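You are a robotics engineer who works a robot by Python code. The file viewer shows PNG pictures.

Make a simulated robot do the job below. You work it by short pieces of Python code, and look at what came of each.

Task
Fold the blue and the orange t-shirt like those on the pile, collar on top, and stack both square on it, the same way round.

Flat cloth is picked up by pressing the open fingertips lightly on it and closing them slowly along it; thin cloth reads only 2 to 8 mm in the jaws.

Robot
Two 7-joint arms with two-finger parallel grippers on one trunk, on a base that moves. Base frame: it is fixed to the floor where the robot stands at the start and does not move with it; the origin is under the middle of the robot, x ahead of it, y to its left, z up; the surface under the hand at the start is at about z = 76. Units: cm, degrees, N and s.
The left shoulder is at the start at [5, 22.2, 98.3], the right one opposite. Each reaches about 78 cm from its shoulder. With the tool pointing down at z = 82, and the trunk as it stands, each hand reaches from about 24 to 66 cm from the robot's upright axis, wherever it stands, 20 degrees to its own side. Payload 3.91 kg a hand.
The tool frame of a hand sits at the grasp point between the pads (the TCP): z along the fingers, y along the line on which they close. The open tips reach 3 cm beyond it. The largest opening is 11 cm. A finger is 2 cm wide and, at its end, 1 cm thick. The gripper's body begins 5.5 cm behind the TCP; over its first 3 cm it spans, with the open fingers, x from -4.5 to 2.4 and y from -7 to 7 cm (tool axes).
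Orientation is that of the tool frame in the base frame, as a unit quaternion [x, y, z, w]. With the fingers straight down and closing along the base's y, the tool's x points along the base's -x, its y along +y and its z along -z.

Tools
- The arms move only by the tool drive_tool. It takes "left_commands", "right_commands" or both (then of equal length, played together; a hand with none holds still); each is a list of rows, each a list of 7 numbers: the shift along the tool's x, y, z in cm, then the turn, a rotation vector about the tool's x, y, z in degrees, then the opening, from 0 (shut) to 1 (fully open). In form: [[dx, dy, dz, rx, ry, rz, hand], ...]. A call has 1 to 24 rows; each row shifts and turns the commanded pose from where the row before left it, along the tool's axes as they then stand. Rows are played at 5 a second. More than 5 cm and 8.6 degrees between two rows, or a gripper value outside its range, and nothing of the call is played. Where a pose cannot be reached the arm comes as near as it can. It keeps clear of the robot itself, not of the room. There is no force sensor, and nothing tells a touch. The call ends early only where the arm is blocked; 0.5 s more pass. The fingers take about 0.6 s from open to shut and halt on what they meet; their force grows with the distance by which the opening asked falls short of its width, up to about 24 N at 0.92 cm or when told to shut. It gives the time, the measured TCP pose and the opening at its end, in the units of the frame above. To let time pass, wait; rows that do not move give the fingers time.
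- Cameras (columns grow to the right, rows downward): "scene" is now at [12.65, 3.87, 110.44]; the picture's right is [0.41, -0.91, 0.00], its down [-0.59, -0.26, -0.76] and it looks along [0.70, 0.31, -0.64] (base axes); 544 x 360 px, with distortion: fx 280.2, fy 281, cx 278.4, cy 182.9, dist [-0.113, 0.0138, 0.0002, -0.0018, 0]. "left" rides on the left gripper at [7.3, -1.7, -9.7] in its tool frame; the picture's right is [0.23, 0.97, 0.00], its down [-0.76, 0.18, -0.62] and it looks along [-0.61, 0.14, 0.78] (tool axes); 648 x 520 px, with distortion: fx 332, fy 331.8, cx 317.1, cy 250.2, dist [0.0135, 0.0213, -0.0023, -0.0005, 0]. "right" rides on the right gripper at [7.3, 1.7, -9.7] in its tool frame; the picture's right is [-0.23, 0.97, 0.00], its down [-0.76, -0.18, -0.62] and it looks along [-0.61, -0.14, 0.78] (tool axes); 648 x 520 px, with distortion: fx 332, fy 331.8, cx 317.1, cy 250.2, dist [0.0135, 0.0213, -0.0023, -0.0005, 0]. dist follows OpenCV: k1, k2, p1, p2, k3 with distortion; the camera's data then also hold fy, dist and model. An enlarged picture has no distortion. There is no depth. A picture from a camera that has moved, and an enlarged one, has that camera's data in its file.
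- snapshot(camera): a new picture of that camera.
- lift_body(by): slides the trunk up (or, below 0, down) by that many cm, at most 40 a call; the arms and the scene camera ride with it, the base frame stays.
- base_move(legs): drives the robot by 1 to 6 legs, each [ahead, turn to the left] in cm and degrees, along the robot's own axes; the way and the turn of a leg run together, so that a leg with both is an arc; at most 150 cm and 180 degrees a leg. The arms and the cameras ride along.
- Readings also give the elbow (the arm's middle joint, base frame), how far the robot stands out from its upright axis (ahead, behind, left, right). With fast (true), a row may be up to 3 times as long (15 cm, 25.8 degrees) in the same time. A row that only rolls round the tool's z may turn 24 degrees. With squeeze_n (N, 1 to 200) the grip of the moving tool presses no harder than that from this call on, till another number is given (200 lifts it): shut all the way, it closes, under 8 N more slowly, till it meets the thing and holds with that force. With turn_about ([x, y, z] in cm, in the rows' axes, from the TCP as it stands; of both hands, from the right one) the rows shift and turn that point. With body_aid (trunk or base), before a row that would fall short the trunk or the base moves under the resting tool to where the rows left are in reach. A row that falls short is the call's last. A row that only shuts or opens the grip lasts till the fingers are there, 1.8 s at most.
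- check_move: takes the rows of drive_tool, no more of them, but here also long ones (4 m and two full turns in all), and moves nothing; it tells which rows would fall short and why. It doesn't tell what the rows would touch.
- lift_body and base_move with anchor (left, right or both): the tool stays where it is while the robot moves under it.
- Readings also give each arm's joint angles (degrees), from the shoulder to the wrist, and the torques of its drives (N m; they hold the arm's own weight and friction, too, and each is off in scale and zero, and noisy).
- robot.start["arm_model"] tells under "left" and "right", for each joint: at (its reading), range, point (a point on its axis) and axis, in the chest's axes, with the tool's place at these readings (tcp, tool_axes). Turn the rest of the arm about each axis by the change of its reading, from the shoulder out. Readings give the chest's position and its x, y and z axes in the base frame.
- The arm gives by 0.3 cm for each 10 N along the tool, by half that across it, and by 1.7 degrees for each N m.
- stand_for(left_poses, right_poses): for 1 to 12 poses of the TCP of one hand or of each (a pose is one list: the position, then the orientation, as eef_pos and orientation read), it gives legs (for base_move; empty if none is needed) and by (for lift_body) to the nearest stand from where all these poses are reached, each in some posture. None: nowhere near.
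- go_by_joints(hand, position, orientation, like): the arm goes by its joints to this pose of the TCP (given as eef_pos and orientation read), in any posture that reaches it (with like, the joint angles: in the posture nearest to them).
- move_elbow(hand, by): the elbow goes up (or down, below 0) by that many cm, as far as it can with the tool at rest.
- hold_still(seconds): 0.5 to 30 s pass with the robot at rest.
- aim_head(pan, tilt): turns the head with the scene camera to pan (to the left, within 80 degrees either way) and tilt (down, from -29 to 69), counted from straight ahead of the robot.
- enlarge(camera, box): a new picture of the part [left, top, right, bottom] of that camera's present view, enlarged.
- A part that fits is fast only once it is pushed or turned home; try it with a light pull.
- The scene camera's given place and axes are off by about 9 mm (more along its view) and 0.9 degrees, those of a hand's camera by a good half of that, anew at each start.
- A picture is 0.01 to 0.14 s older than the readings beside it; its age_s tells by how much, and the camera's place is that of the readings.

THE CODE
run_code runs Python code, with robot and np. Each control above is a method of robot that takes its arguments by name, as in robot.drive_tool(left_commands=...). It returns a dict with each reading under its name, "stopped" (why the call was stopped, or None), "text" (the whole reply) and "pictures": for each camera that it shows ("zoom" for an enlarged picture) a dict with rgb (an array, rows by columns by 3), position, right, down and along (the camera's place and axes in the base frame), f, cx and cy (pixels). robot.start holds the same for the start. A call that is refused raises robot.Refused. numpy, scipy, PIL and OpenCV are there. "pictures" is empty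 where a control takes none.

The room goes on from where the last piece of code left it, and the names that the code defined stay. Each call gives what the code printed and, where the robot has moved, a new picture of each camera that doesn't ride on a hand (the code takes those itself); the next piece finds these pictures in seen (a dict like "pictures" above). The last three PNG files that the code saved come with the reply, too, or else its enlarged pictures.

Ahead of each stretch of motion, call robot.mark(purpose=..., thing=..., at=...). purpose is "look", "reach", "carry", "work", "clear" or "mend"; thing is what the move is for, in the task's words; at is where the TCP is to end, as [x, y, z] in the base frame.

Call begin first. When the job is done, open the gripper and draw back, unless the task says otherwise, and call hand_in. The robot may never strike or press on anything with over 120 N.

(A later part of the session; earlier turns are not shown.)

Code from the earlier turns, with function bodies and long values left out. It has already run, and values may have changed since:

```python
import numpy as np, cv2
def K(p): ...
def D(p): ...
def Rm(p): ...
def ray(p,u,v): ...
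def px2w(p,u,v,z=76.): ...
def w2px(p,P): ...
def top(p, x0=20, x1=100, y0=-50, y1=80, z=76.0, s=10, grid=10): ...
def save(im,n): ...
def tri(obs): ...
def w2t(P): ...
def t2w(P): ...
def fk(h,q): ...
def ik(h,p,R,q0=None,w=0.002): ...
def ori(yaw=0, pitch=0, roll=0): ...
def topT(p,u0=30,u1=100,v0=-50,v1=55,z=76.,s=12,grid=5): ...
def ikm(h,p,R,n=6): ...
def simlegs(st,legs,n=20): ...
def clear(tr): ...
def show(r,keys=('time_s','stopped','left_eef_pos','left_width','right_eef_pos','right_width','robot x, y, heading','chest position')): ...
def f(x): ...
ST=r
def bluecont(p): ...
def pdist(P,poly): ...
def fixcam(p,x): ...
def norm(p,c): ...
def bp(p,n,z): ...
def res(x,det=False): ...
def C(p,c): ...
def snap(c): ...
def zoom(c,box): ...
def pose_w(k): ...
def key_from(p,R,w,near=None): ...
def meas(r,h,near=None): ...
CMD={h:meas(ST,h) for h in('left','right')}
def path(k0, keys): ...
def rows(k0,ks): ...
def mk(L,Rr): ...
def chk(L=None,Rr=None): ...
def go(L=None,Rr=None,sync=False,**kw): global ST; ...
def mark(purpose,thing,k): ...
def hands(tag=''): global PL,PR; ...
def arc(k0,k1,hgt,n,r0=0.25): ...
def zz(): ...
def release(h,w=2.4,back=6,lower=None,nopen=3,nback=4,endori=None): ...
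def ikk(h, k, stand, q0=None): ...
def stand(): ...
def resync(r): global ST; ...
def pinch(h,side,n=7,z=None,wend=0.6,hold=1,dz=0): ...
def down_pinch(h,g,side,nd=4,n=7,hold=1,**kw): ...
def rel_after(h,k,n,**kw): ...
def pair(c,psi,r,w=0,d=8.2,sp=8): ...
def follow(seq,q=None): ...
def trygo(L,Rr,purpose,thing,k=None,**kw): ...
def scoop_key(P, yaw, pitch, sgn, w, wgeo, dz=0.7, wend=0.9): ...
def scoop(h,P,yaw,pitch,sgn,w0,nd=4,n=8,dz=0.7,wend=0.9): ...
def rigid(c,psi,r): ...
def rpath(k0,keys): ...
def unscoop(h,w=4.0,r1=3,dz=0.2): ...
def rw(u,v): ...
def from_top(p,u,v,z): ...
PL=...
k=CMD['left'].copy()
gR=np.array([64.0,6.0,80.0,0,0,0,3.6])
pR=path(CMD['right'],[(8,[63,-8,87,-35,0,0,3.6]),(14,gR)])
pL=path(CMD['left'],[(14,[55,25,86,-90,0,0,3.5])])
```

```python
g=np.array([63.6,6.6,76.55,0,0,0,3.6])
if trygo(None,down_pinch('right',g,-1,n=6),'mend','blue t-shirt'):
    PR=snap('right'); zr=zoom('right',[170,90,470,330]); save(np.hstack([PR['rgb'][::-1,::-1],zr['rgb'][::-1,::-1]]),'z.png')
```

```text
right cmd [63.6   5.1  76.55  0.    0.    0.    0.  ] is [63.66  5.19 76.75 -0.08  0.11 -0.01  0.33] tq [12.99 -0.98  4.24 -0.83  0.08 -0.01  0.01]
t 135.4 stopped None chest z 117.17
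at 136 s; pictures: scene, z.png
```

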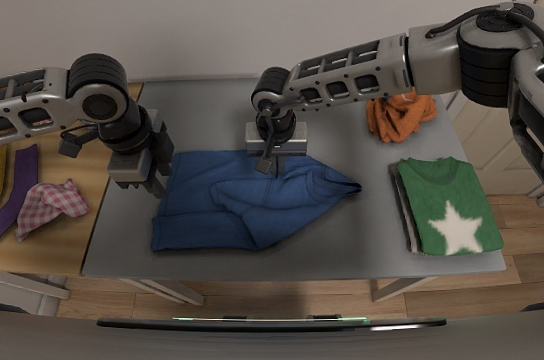

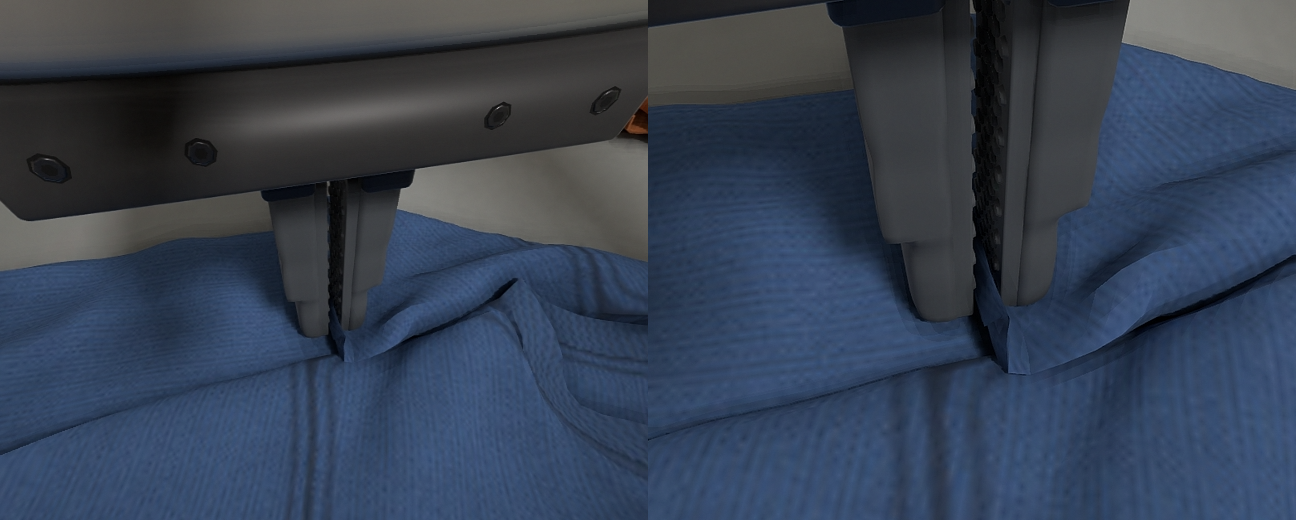

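```python
pR=path(CMD['right'],[(3,[64.5,4,81,0,0,0,0]),(7,[70,-1,85,0,3,0,0]),(12,[75.5,-5,82,0,5,0,0])])
gL=np.array([60.0,5.5,80,-90,10,0,3.5])
pL=path(CMD['left'],[(5,[56,21,85.5,-90,3,0,3.5]),(12,gL)])
if trygo(pL,pR,'mend','blue t-shirt',k=gL):
    hands(); save(topT(PL,46,72,-14,16,z=77.0,s=28,grid=2),'t.png')
```

```text
left cmd [ 60.    5.5  80.  -90.   10.    0.    3.5] is [ 59.98   5.41  80.06 -90.01  10.01  -0.04   3.54] tq [11.34 -0.04  6.38  2.5  -0.07  0.32  0.1 ]
right cmd [75.5 -5.  82.   0.   5.   0.   0. ] is [75.6  -4.78 82.01  0.04  5.06 -0.05  0.33] tq [14.86 -0.22  3.88 -0.85 -0.11 -0.22  0.04]
t 138.6 stopped None chest z 117.16
at 139 s; pictures: scene, h.png, t.png
```

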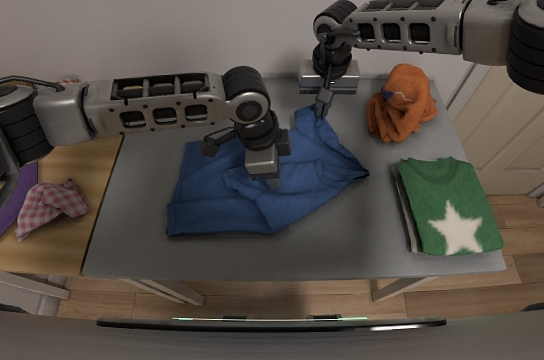

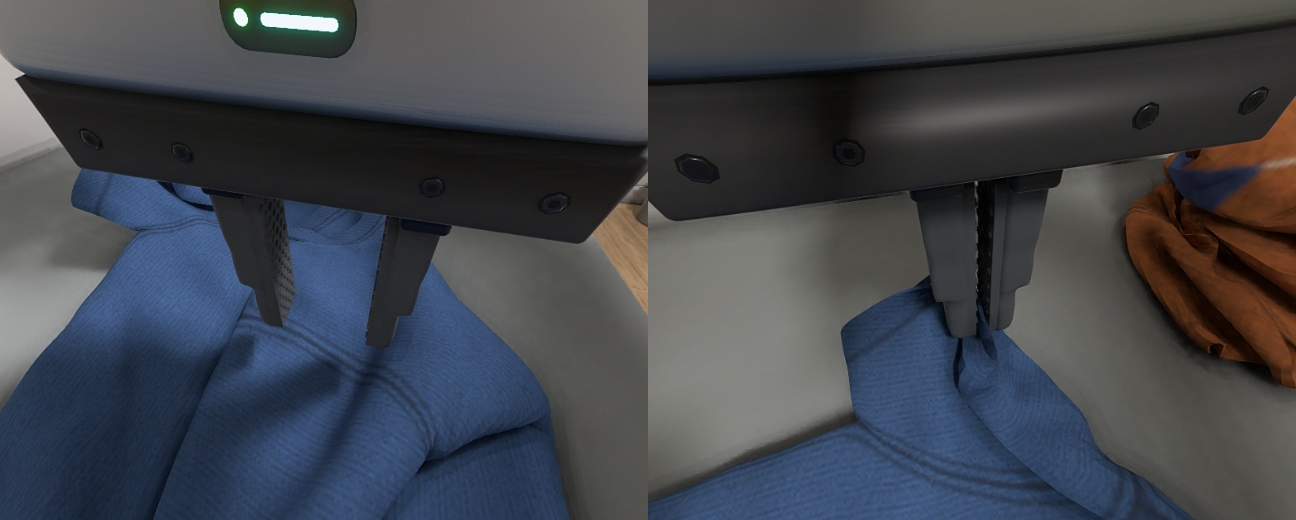

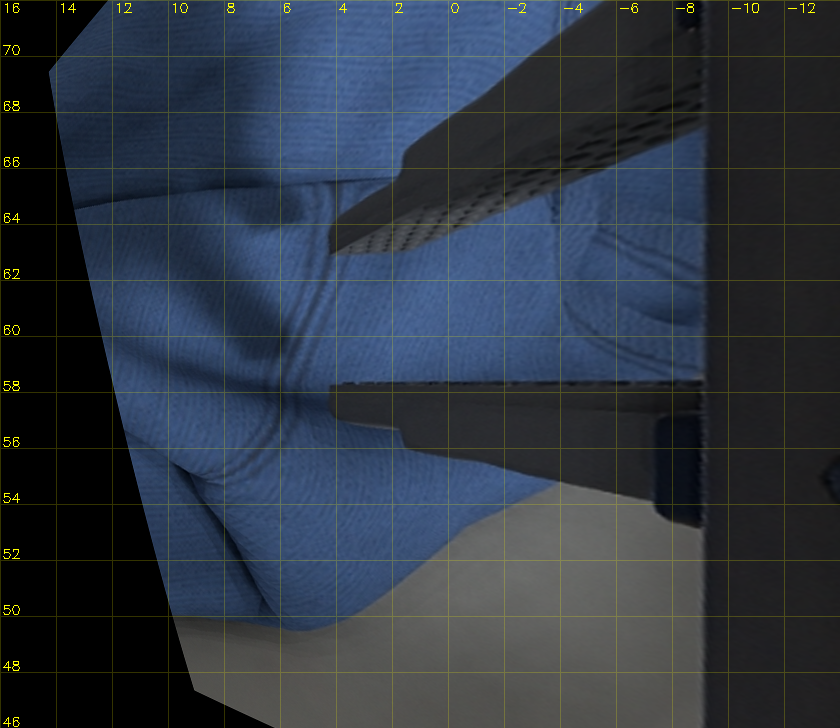

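```python
z=zoom('scene',[140,90,400,270]); save(topT(z,42,84,-20,34,z=76.7,s=22,grid=2),'ts.png')
```

```text
at 143 s; pictures: ts.png
```

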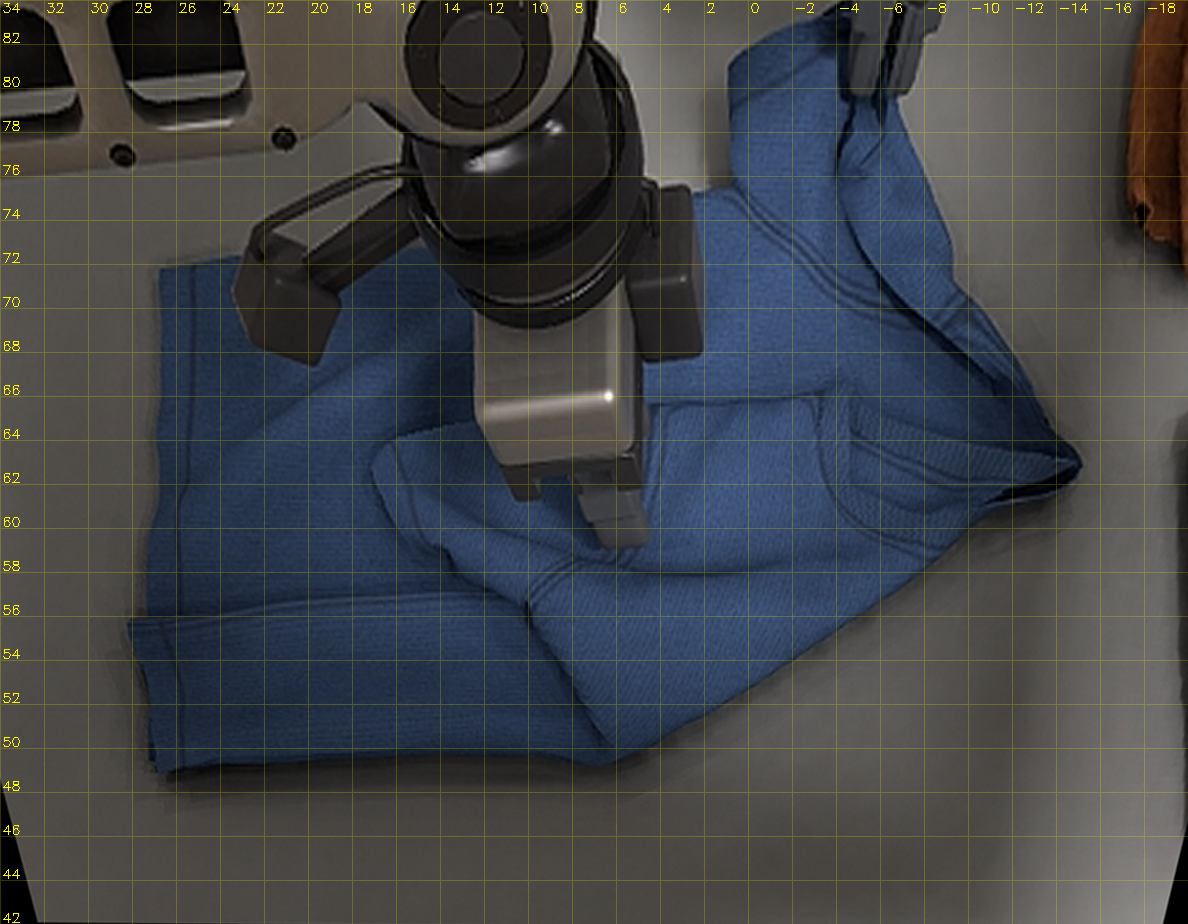

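```python
g=np.array([64.2,2.6,76.65,-90,12,0,3.6])
pL=path(CMD['left'],[(3,[63.8,3.0,78.8,-90,12,0,3.6]),(5,g)]); keep=CMD['left']; CMD['left']=g; q=pinch('left',-1,n=6); CMD['left']=keep; pL=pL+[g]+q
if trygo(pL,None,'mend','blue t-shirt'):
    PL=snap('left'); zl=zoom('left',[180,100,480,340]); save(np.hstack([PL['rgb'][::-1,::-1],zl['rgb'][::-1,::-1]]),'z.png')
```

```text
left cmd [ 62.7    2.6   76.65 -90.    12.     0.     0.  ] is [ 62.82   2.45  76.75 -90.    12.29  -0.05   0.3 ] tq [11.39 -1.34  5.68  2.1   0.02  0.18  0.02]
t 147.2 stopped None chest z 117.16
at 148 s; pictures: scene, z.png
```

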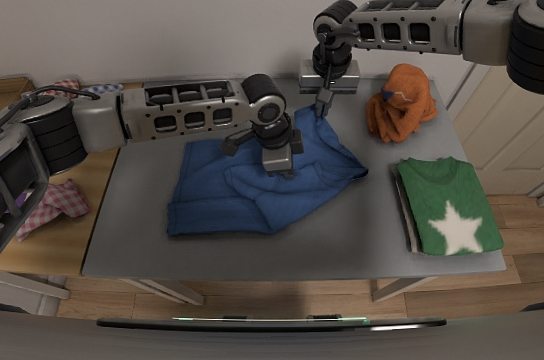

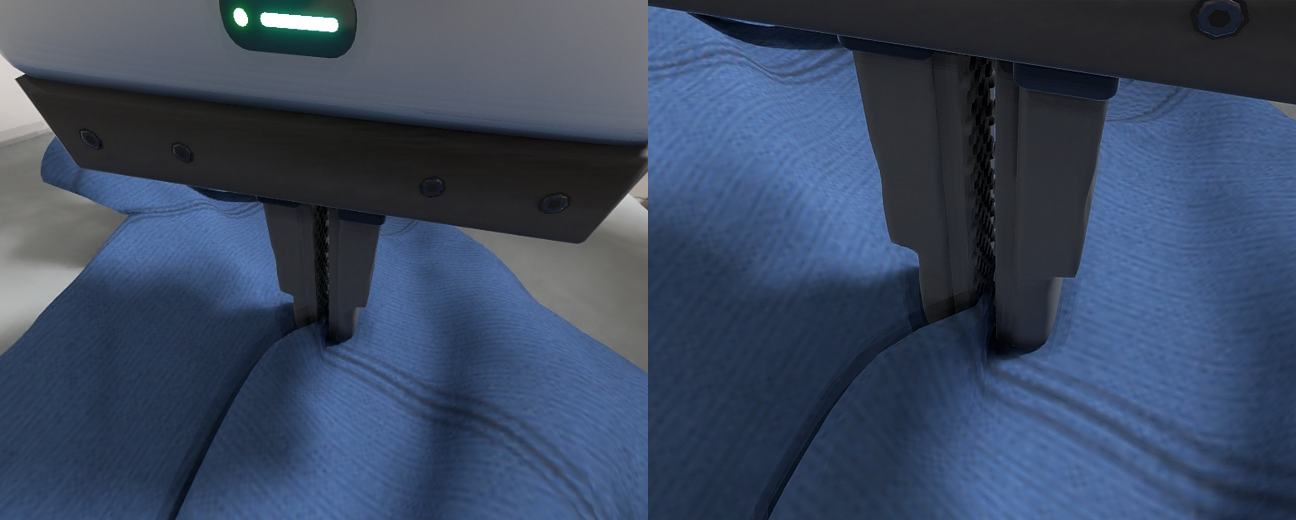

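```python
pL=path(CMD['left'],[(3,[61,1.5,81,-97,12,0,0]),(7,[55,-3.5,84,-120,10,0,0]),(12,[49,-11.5,81.5,-150,5,0,0]),(16,[50.8,-10.5,77.8,-160,3,0,0])])
if trygo(pL,None,'mend','blue t-shirt'):
    hands(); z=zoom('scene',[140,90,400,270]); save(topT(z,42,84,-20,34,z=76.7,s=22,grid=2),'ts.png')
```

```text
left cmd [  50.8  -10.5   77.8 -160.     3.     0.     0. ] is [  50.78  -10.55   77.83 -159.94    3.11    0.15    0.3 ] tq [10.62 -2.73  6.15  2.05 -0.03 -0.06  0.07]
t 151.6 stopped None chest z 117.17
at 152 s; pictures: scene, h.png, ts.png
```

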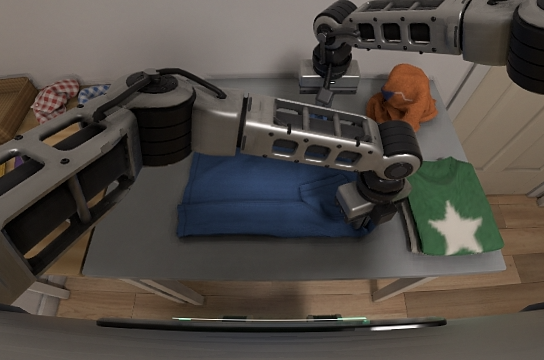

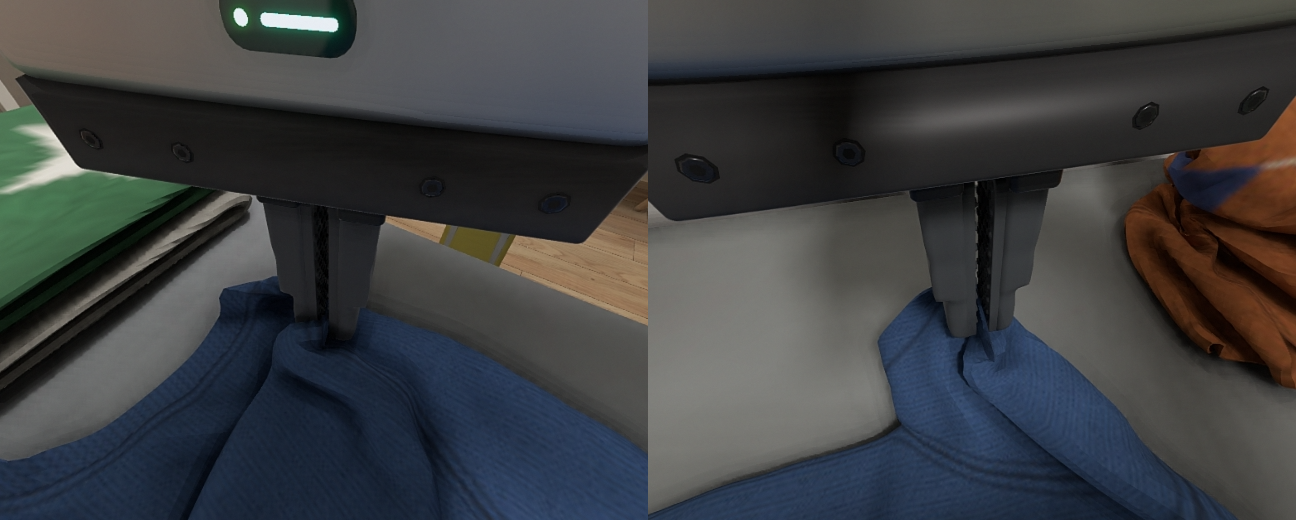

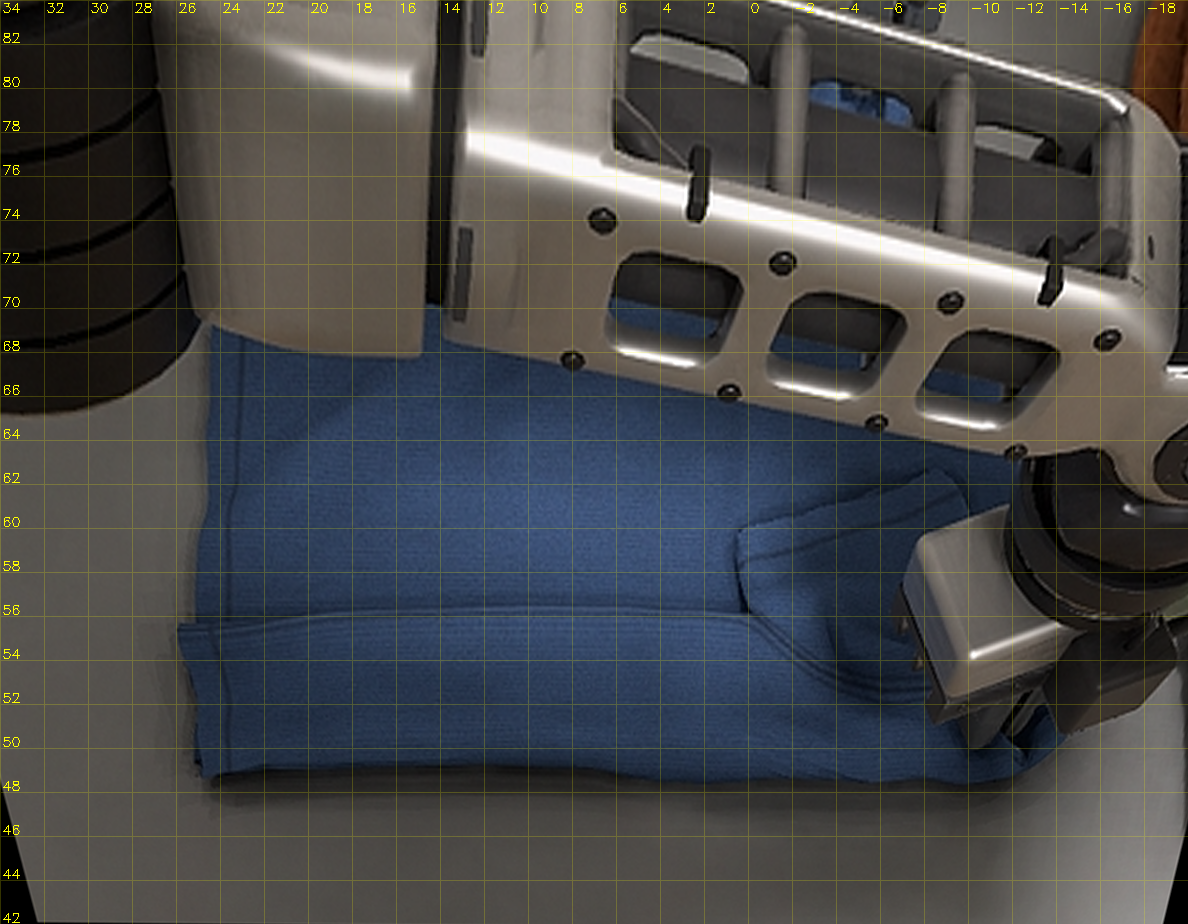

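```python
k=CMD['left'].copy(); gL=np.array([70.0,22.3,79.3,-90,0,0,3.6])
pL=path(k,[(2,k+[0,-0.3,0.2,0,0,0,2.4]),(5,k+[0,0,5,3,0,0,3.5]),(13,[60,9,85,-120,0,0,3.6]),(20,gL)])
if trygo(pL,None,'mend','blue t-shirt'):
    hands(); z=zoom('scene',[140,90,400,270]); save(topT(z,42,84,-22,32,z=76.7,s=22,grid=2),'ts.png'); save(topT(PL,58,80,6,30,z=76.4,s=28,grid=2),'t.png')
```

```text
left cmd [ 70.   22.3  79.3 -90.    0.    0.    3.6] is [ 70.03  22.27  79.31 -89.88   0.24  -0.1    3.54] tq [12.89  1.12  6.06  1.39 -0.14  0.01  0.09]
t 156.1 stopped None chest z 117.17
at 156 s; pictures: scene, h.png, ts.png, t.png
```

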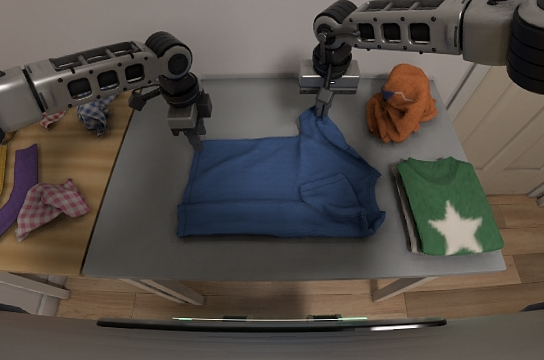

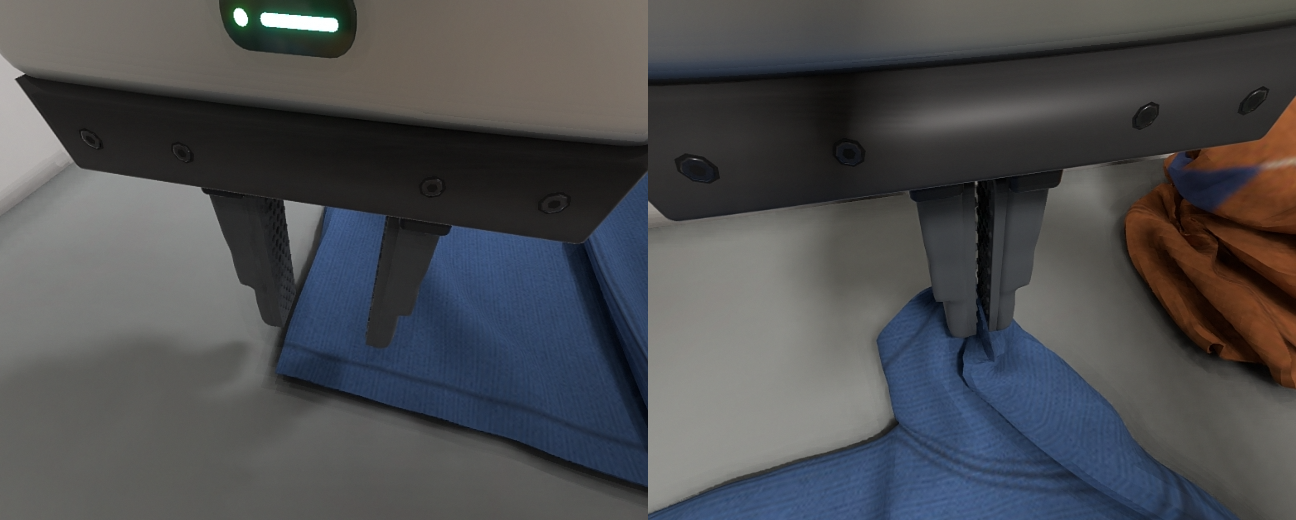

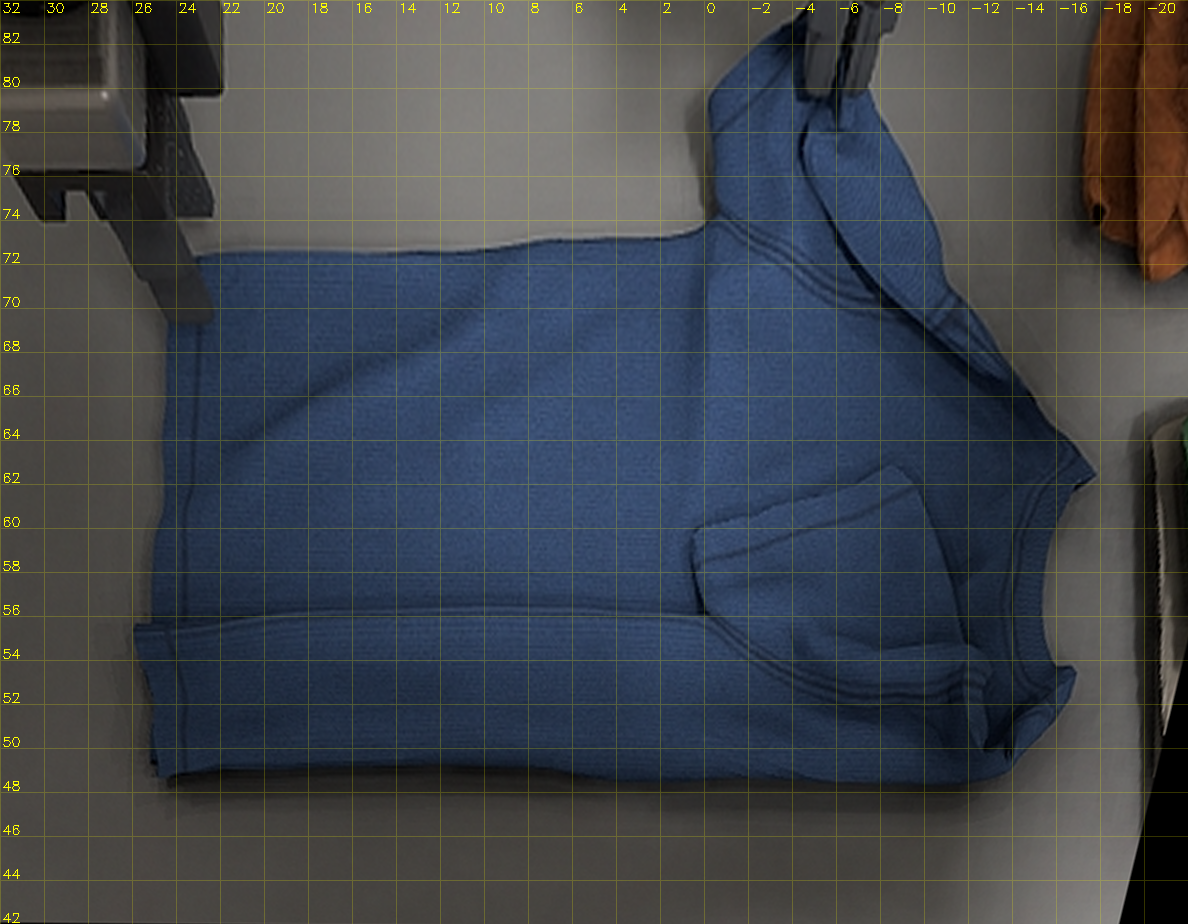

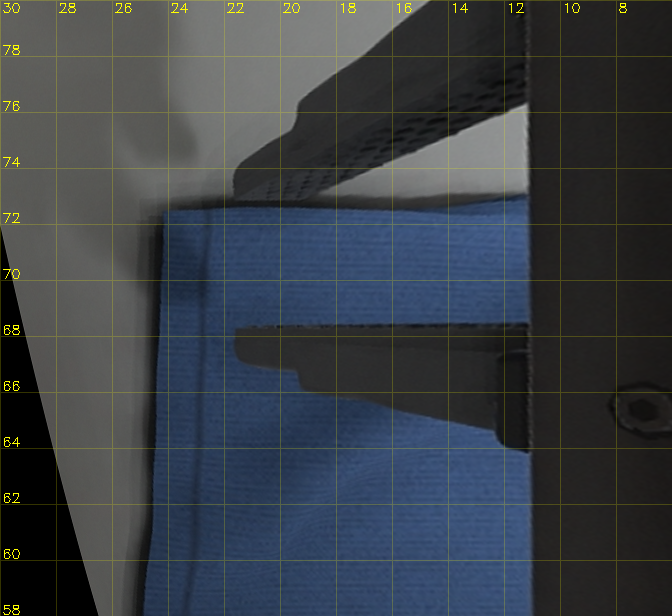

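```python
g=np.array([71.05,22.2,76.0,-90,0,0,3.5])
if trygo(down_pinch('left',g,-1),None,'mend','blue t-shirt'):
  if ST['left_width']>0.2:
    eL=np.array([63.7,22.4,77.4,-90,0,36,0])
    pL=arc(CMD['left'],eL,3.0,16)
    pR=path(CMD['right'],[(4,[72.5,-6.5,86.5,5,4,0,0]),(8,[65.5,-7,88.3,17,2,-3,0]),(12,[57.5,-7,85,32,0,-14,0]),(16,[53.7,-7,78.4,42,0,-25,0])])
    if trygo(pL,pR,'mend','blue t-shirt'):
        hands(); z=zoom('scene',[140,90,400,270]); save(topT(z,42,84,-22,32,z=76.9,s=22,grid=2),'ts.png')
```

```text
left cmd [ 69.6  22.2  76.  -90.    0.    0.    0. ] is [ 69.58  21.9   76.17 -90.04   0.31  -0.19   0.3 ] tq [10.9   1.02  4.35  0.41 -0.11 -0.1   0.05]
t 159.2 stopped None chest z 117.15
left cmd [ 63.7  22.4  77.4 -90.    0.   36.    0. ] is [ 63.61  22.3   77.57 -89.8    0.43  35.74   0.29] tq [ 8.5   1.23  5.03  2.67 -0.6   0.08  0.07]
right cmd [ 53.7  -7.   78.4  42.    0.  -25.    0. ] is [ 53.82  -6.88  78.5   41.89   0.12 -25.11   0.32] tq [10.17 -0.35  3.12  0.2  -0.16  0.49  0.01]
t 163.1 stopped None chest z 117.8
at 164 s; pictures: scene, h.png, ts.png
```

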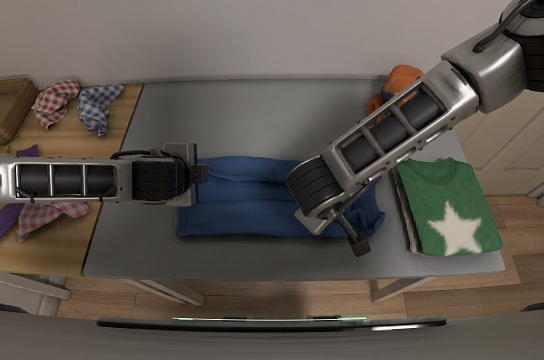

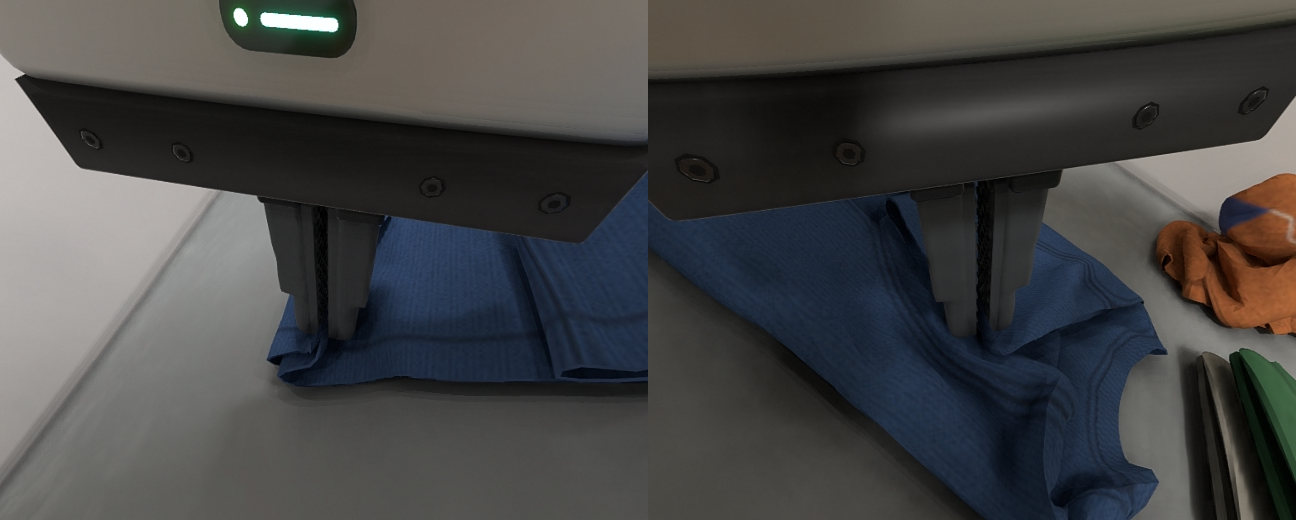

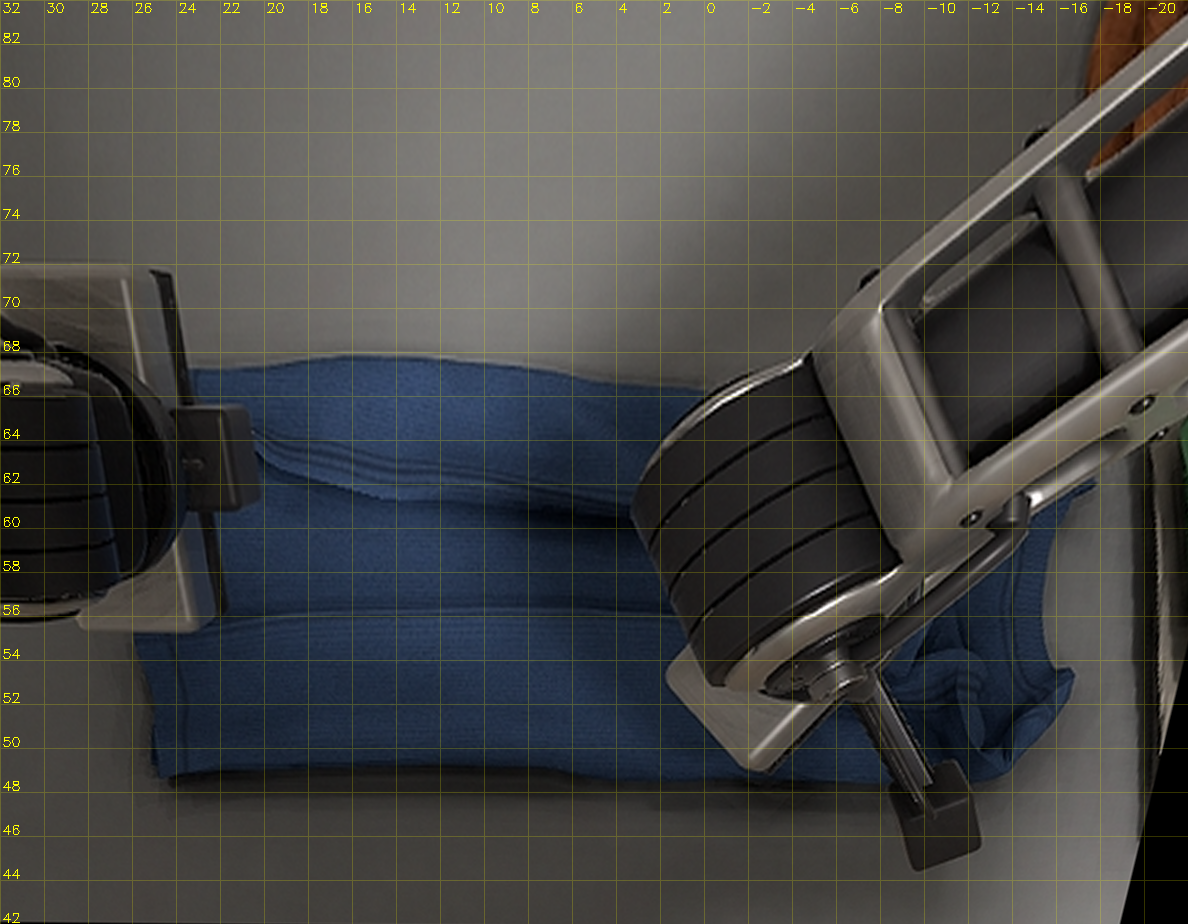

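```python
kL=np.array([62.3,22.5,77.3,-90,0,38,0]); kR=CMD['right']+[-0.3,0,-0.2,0,0,-2,0]
pL=rel_after('left',kL,3,back=7,nback=5,endori=[-80,0,18]); pR=rel_after('right',kR,3,back=7,nback=5,endori=[30,0,-10])
if trygo(pL,pR,'clear','blue t-shirt'):
    hands(); z=zoom('scene',[140,90,400,270]); save(topT(z,42,84,-22,32,z=76.9,s=22,grid=2),'ts.png'); save(topT(PR,44,74,-24,4,z=76.9,s=26,grid=2),'t.png')
```

```text
left cmd [ 58.62  22.5   83.31 -80.     0.    18.     2.4 ] is [ 58.51  22.31  83.45 -79.86  -0.06  17.91   2.41] tq [ 8.61  1.14  5.52  2.29 -0.37  0.03  0.05]
right cmd [ 51.75  -5.17  84.8   30.     0.   -10.     2.4 ] is [51.98 -5.09 84.85 30.   -0.02 -9.72  2.38] tq [ 9.77 -0.54  3.86 -0.02 -0.02  0.05 -0.05]
t 168.5 stopped None chest z 117.78
at 169 s; pictures: scene, h.png, ts.png, t.png
```

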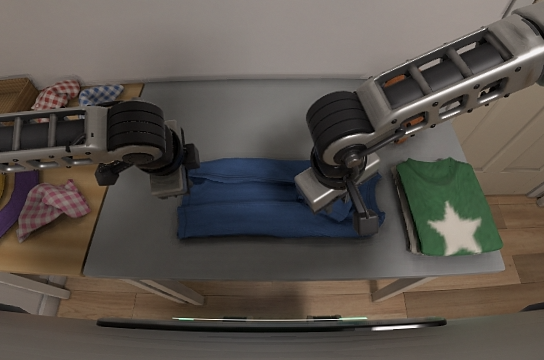

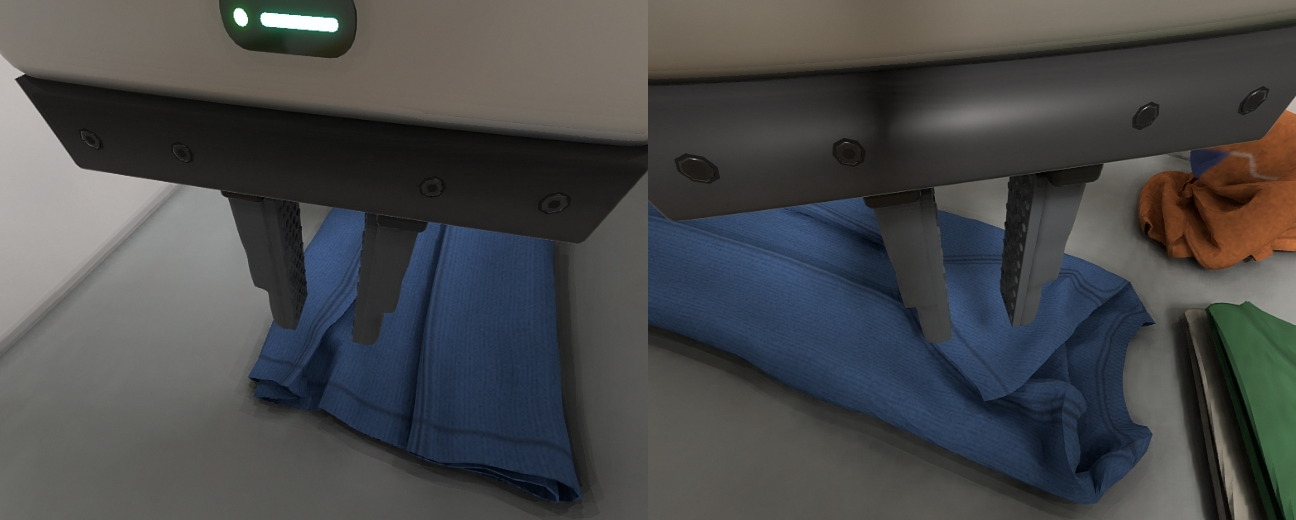

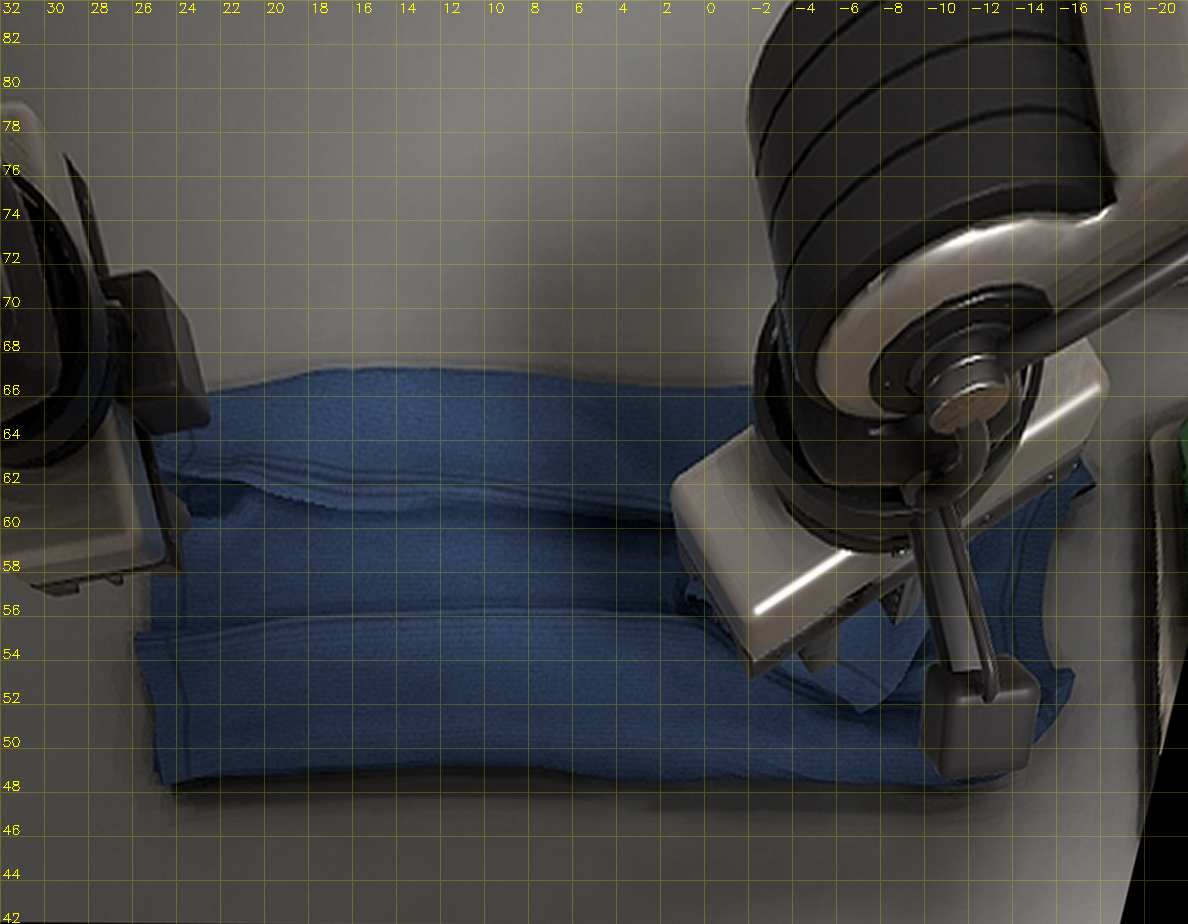

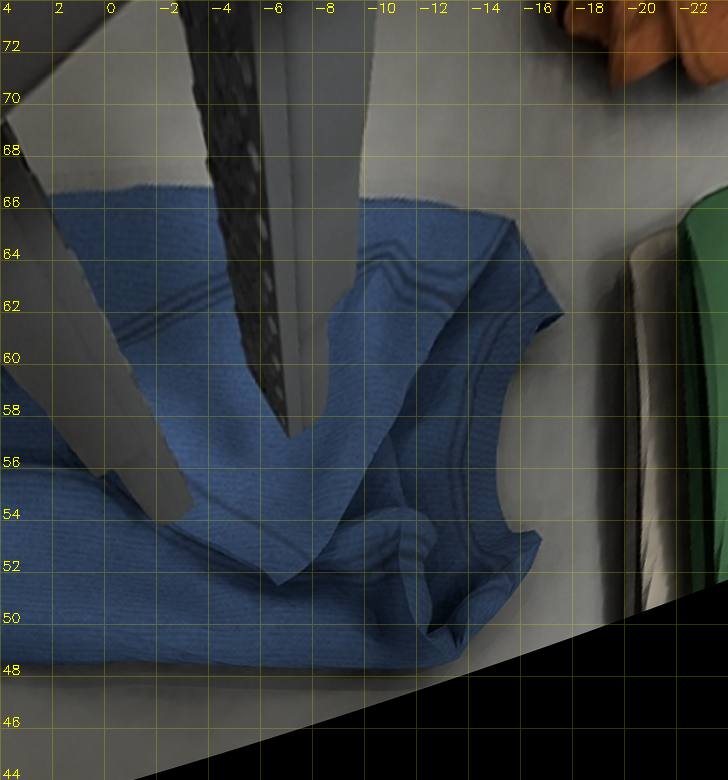

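```python
gL=np.array([50.3,-13.6,80.5,0,17,0,4.0]); gR=np.array([64.2,-15.0,80.0,0,-4,0,3.7])
pL=path(CMD['left'],[(7,[53,10,85,-45,8,8,3.5]),(14,[50,-9,84,-8,16,0,4]),(18,gL)])
pR=path(CMD['right'],[(7,[64,-13,85.5,8,-4,-2,3.7]),(12,[64.3,-15,82.5,0,-4,0,3.7]),(18,gR)])
if trygo(pL,pR,'reach','blue t-shirt'):
    hands(); zz(); save(np.hstack([topT(PL,44,62,-24,-4,z=77.2,s=30,grid=2),topT(PR,56,74,-24,-4,z=76.9,s=30,grid=2)]),'t.png')
```

```text
left cmd [ 50.3 -13.6  80.5   0.   17.    0.    4. ] is [ 50.21 -13.68  80.69   0.2   16.82  -0.29   4.04] tq [ 7.49 -5.74  4.81  4.52 -0.4   0.12  0.05]
right cmd [ 64.2 -15.   80.    0.   -4.    0.    3.7] is [ 64.26 -15.06  80.03  -0.08  -4.25   0.09   3.7 ] tq [12.05 -0.4   4.71 -0.47  0.14 -0.02 -0.01]
t 172.5 stopped None chest z 117.46
at 172 s; pictures: scene, h.png, z.png, t.png
```

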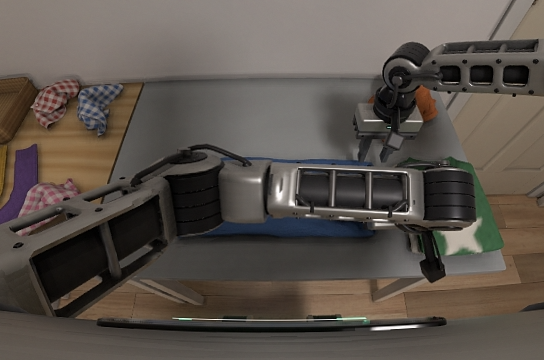

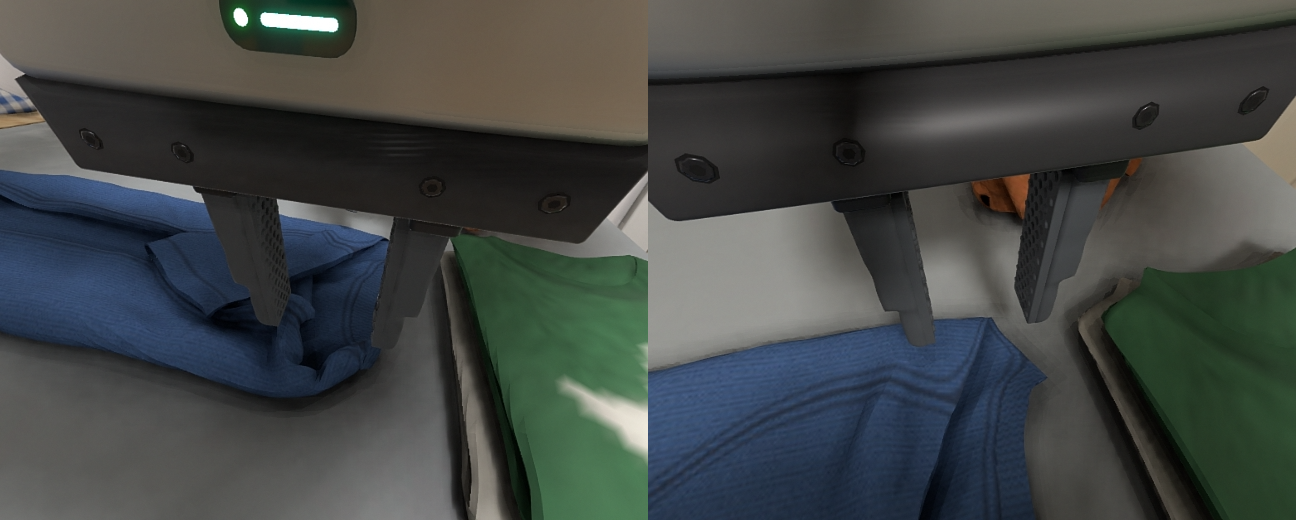

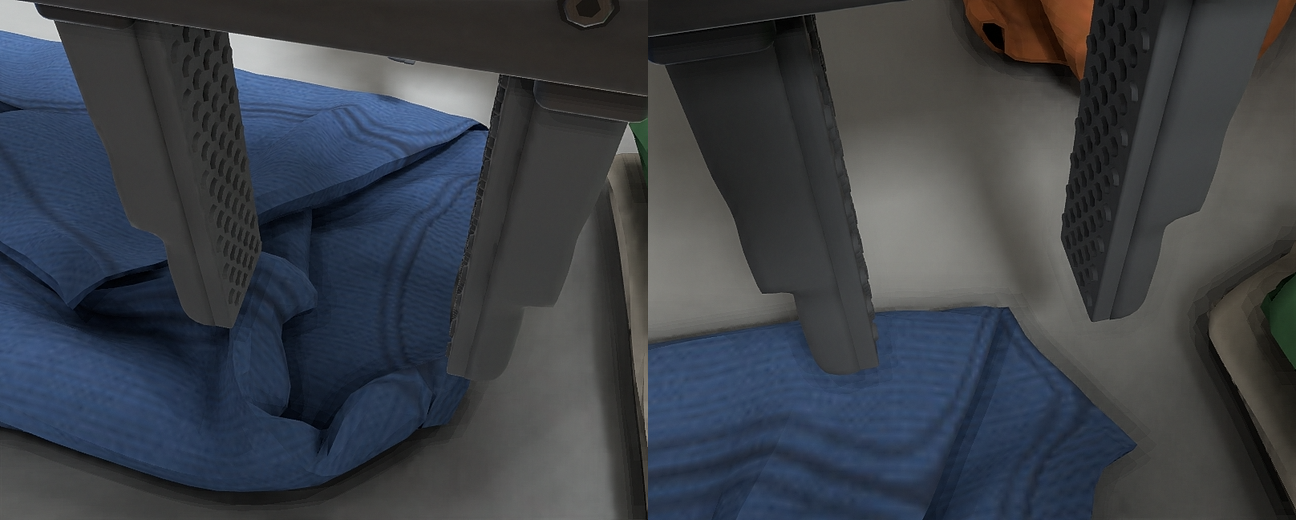

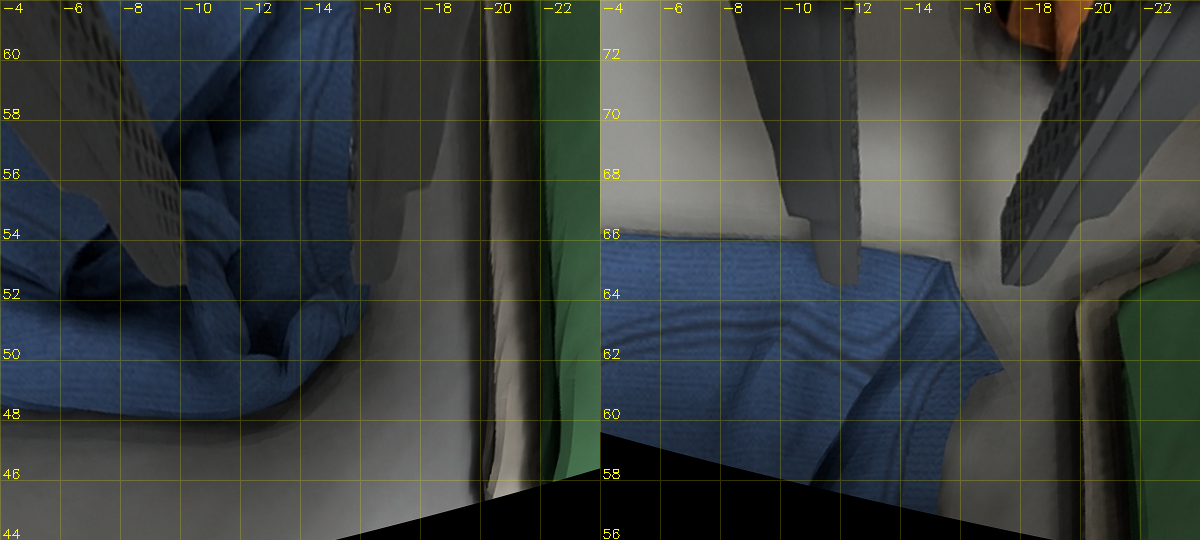

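```python
gL=np.array([50.3,-13.5,76.5,0,17,3,3.8]); gR=np.array([64.1,-14.7,76.2,0,-4,3,3.6])
if trygo(down_pinch('left',gL,1),down_pinch('right',gR,1),'reach','blue t-shirt'): hands(); zz()
```

```text
left hand would fall short: row 3, 4 (row 3: the arm would meet the robot's body; short by 1.2 cm and 1.0 degrees; another posture of the arm reaches the last pose; with body_aid the robot looks for a place from which the rows are in reach)
at 172 s; pictures: scene
```

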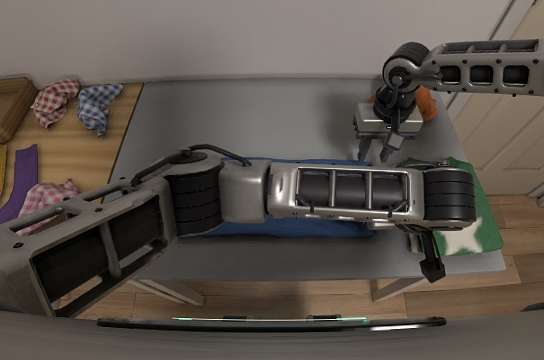

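```python
for pl,rl,pr in [(12,0,-9),(10,0,-11),(12,-4,-9),(8,2,-13),(14,-3,-7)]:
    gL=np.array([50.3,-13.5,76.4,0,pl,rl,3.8]); gR=np.array([64.1,-14.7,76.3,0,pr,3,3.6])
    print(pl,rl,pr,robot.check_move(**mk(down_pinch('left',gL,1),down_pinch('right',gR,1)))['text'])
print(ST['left_joint angles'],ST['left_elbow'])
```

```text
12 0 -9 every row is in reach
10 0 -11 every row is in reach
12 -4 -9 every row is in reach
8 2 -13 every row is in reach
14 -3 -7 every row is in reach
[50.5, -19.8, -89.9, 79.7, 33.9, -97.9, 95.7] [43.37, 21.99, 99.86]
at 172 s; pictures: scene
```

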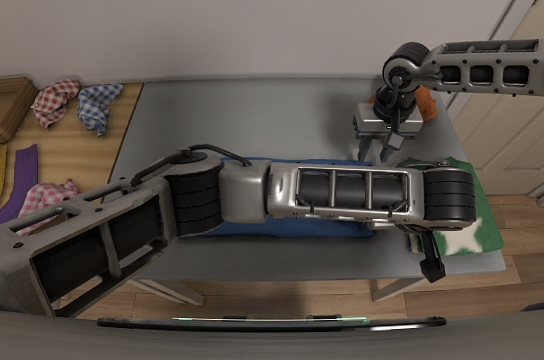

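```python
gL=np.array([50.3,-13.5,76.35,0,11,0,3.8]); gR=np.array([64.1,-14.7,76.3,0,-10,3,3.6])
if trygo(down_pinch('left',gL,1),down_pinch('right',gR,1),'reach','blue t-shirt'): hands(); zz()
```

```text
left cmd [ 50.3  -11.9   76.35   0.    11.     0.     0.  ] is [ 50.27 -12.08  76.61   0.04  11.02  -0.39   0.79] tq [ 6.71 -4.9   3.39  3.33  0.1  -0.13  0.07]
right cmd [ 64.1 -13.2  76.3   0.  -10.    3.    0. ] is [ 64.1  -13.16  76.47   0.03  -9.77   3.18   0.75] tq [11.06 -0.09  3.35 -0.53  0.02 -0.25  0.  ]
t 180.5 stopped None chest z 117.46
at 181 s; pictures: scene, h.png, z.png
```

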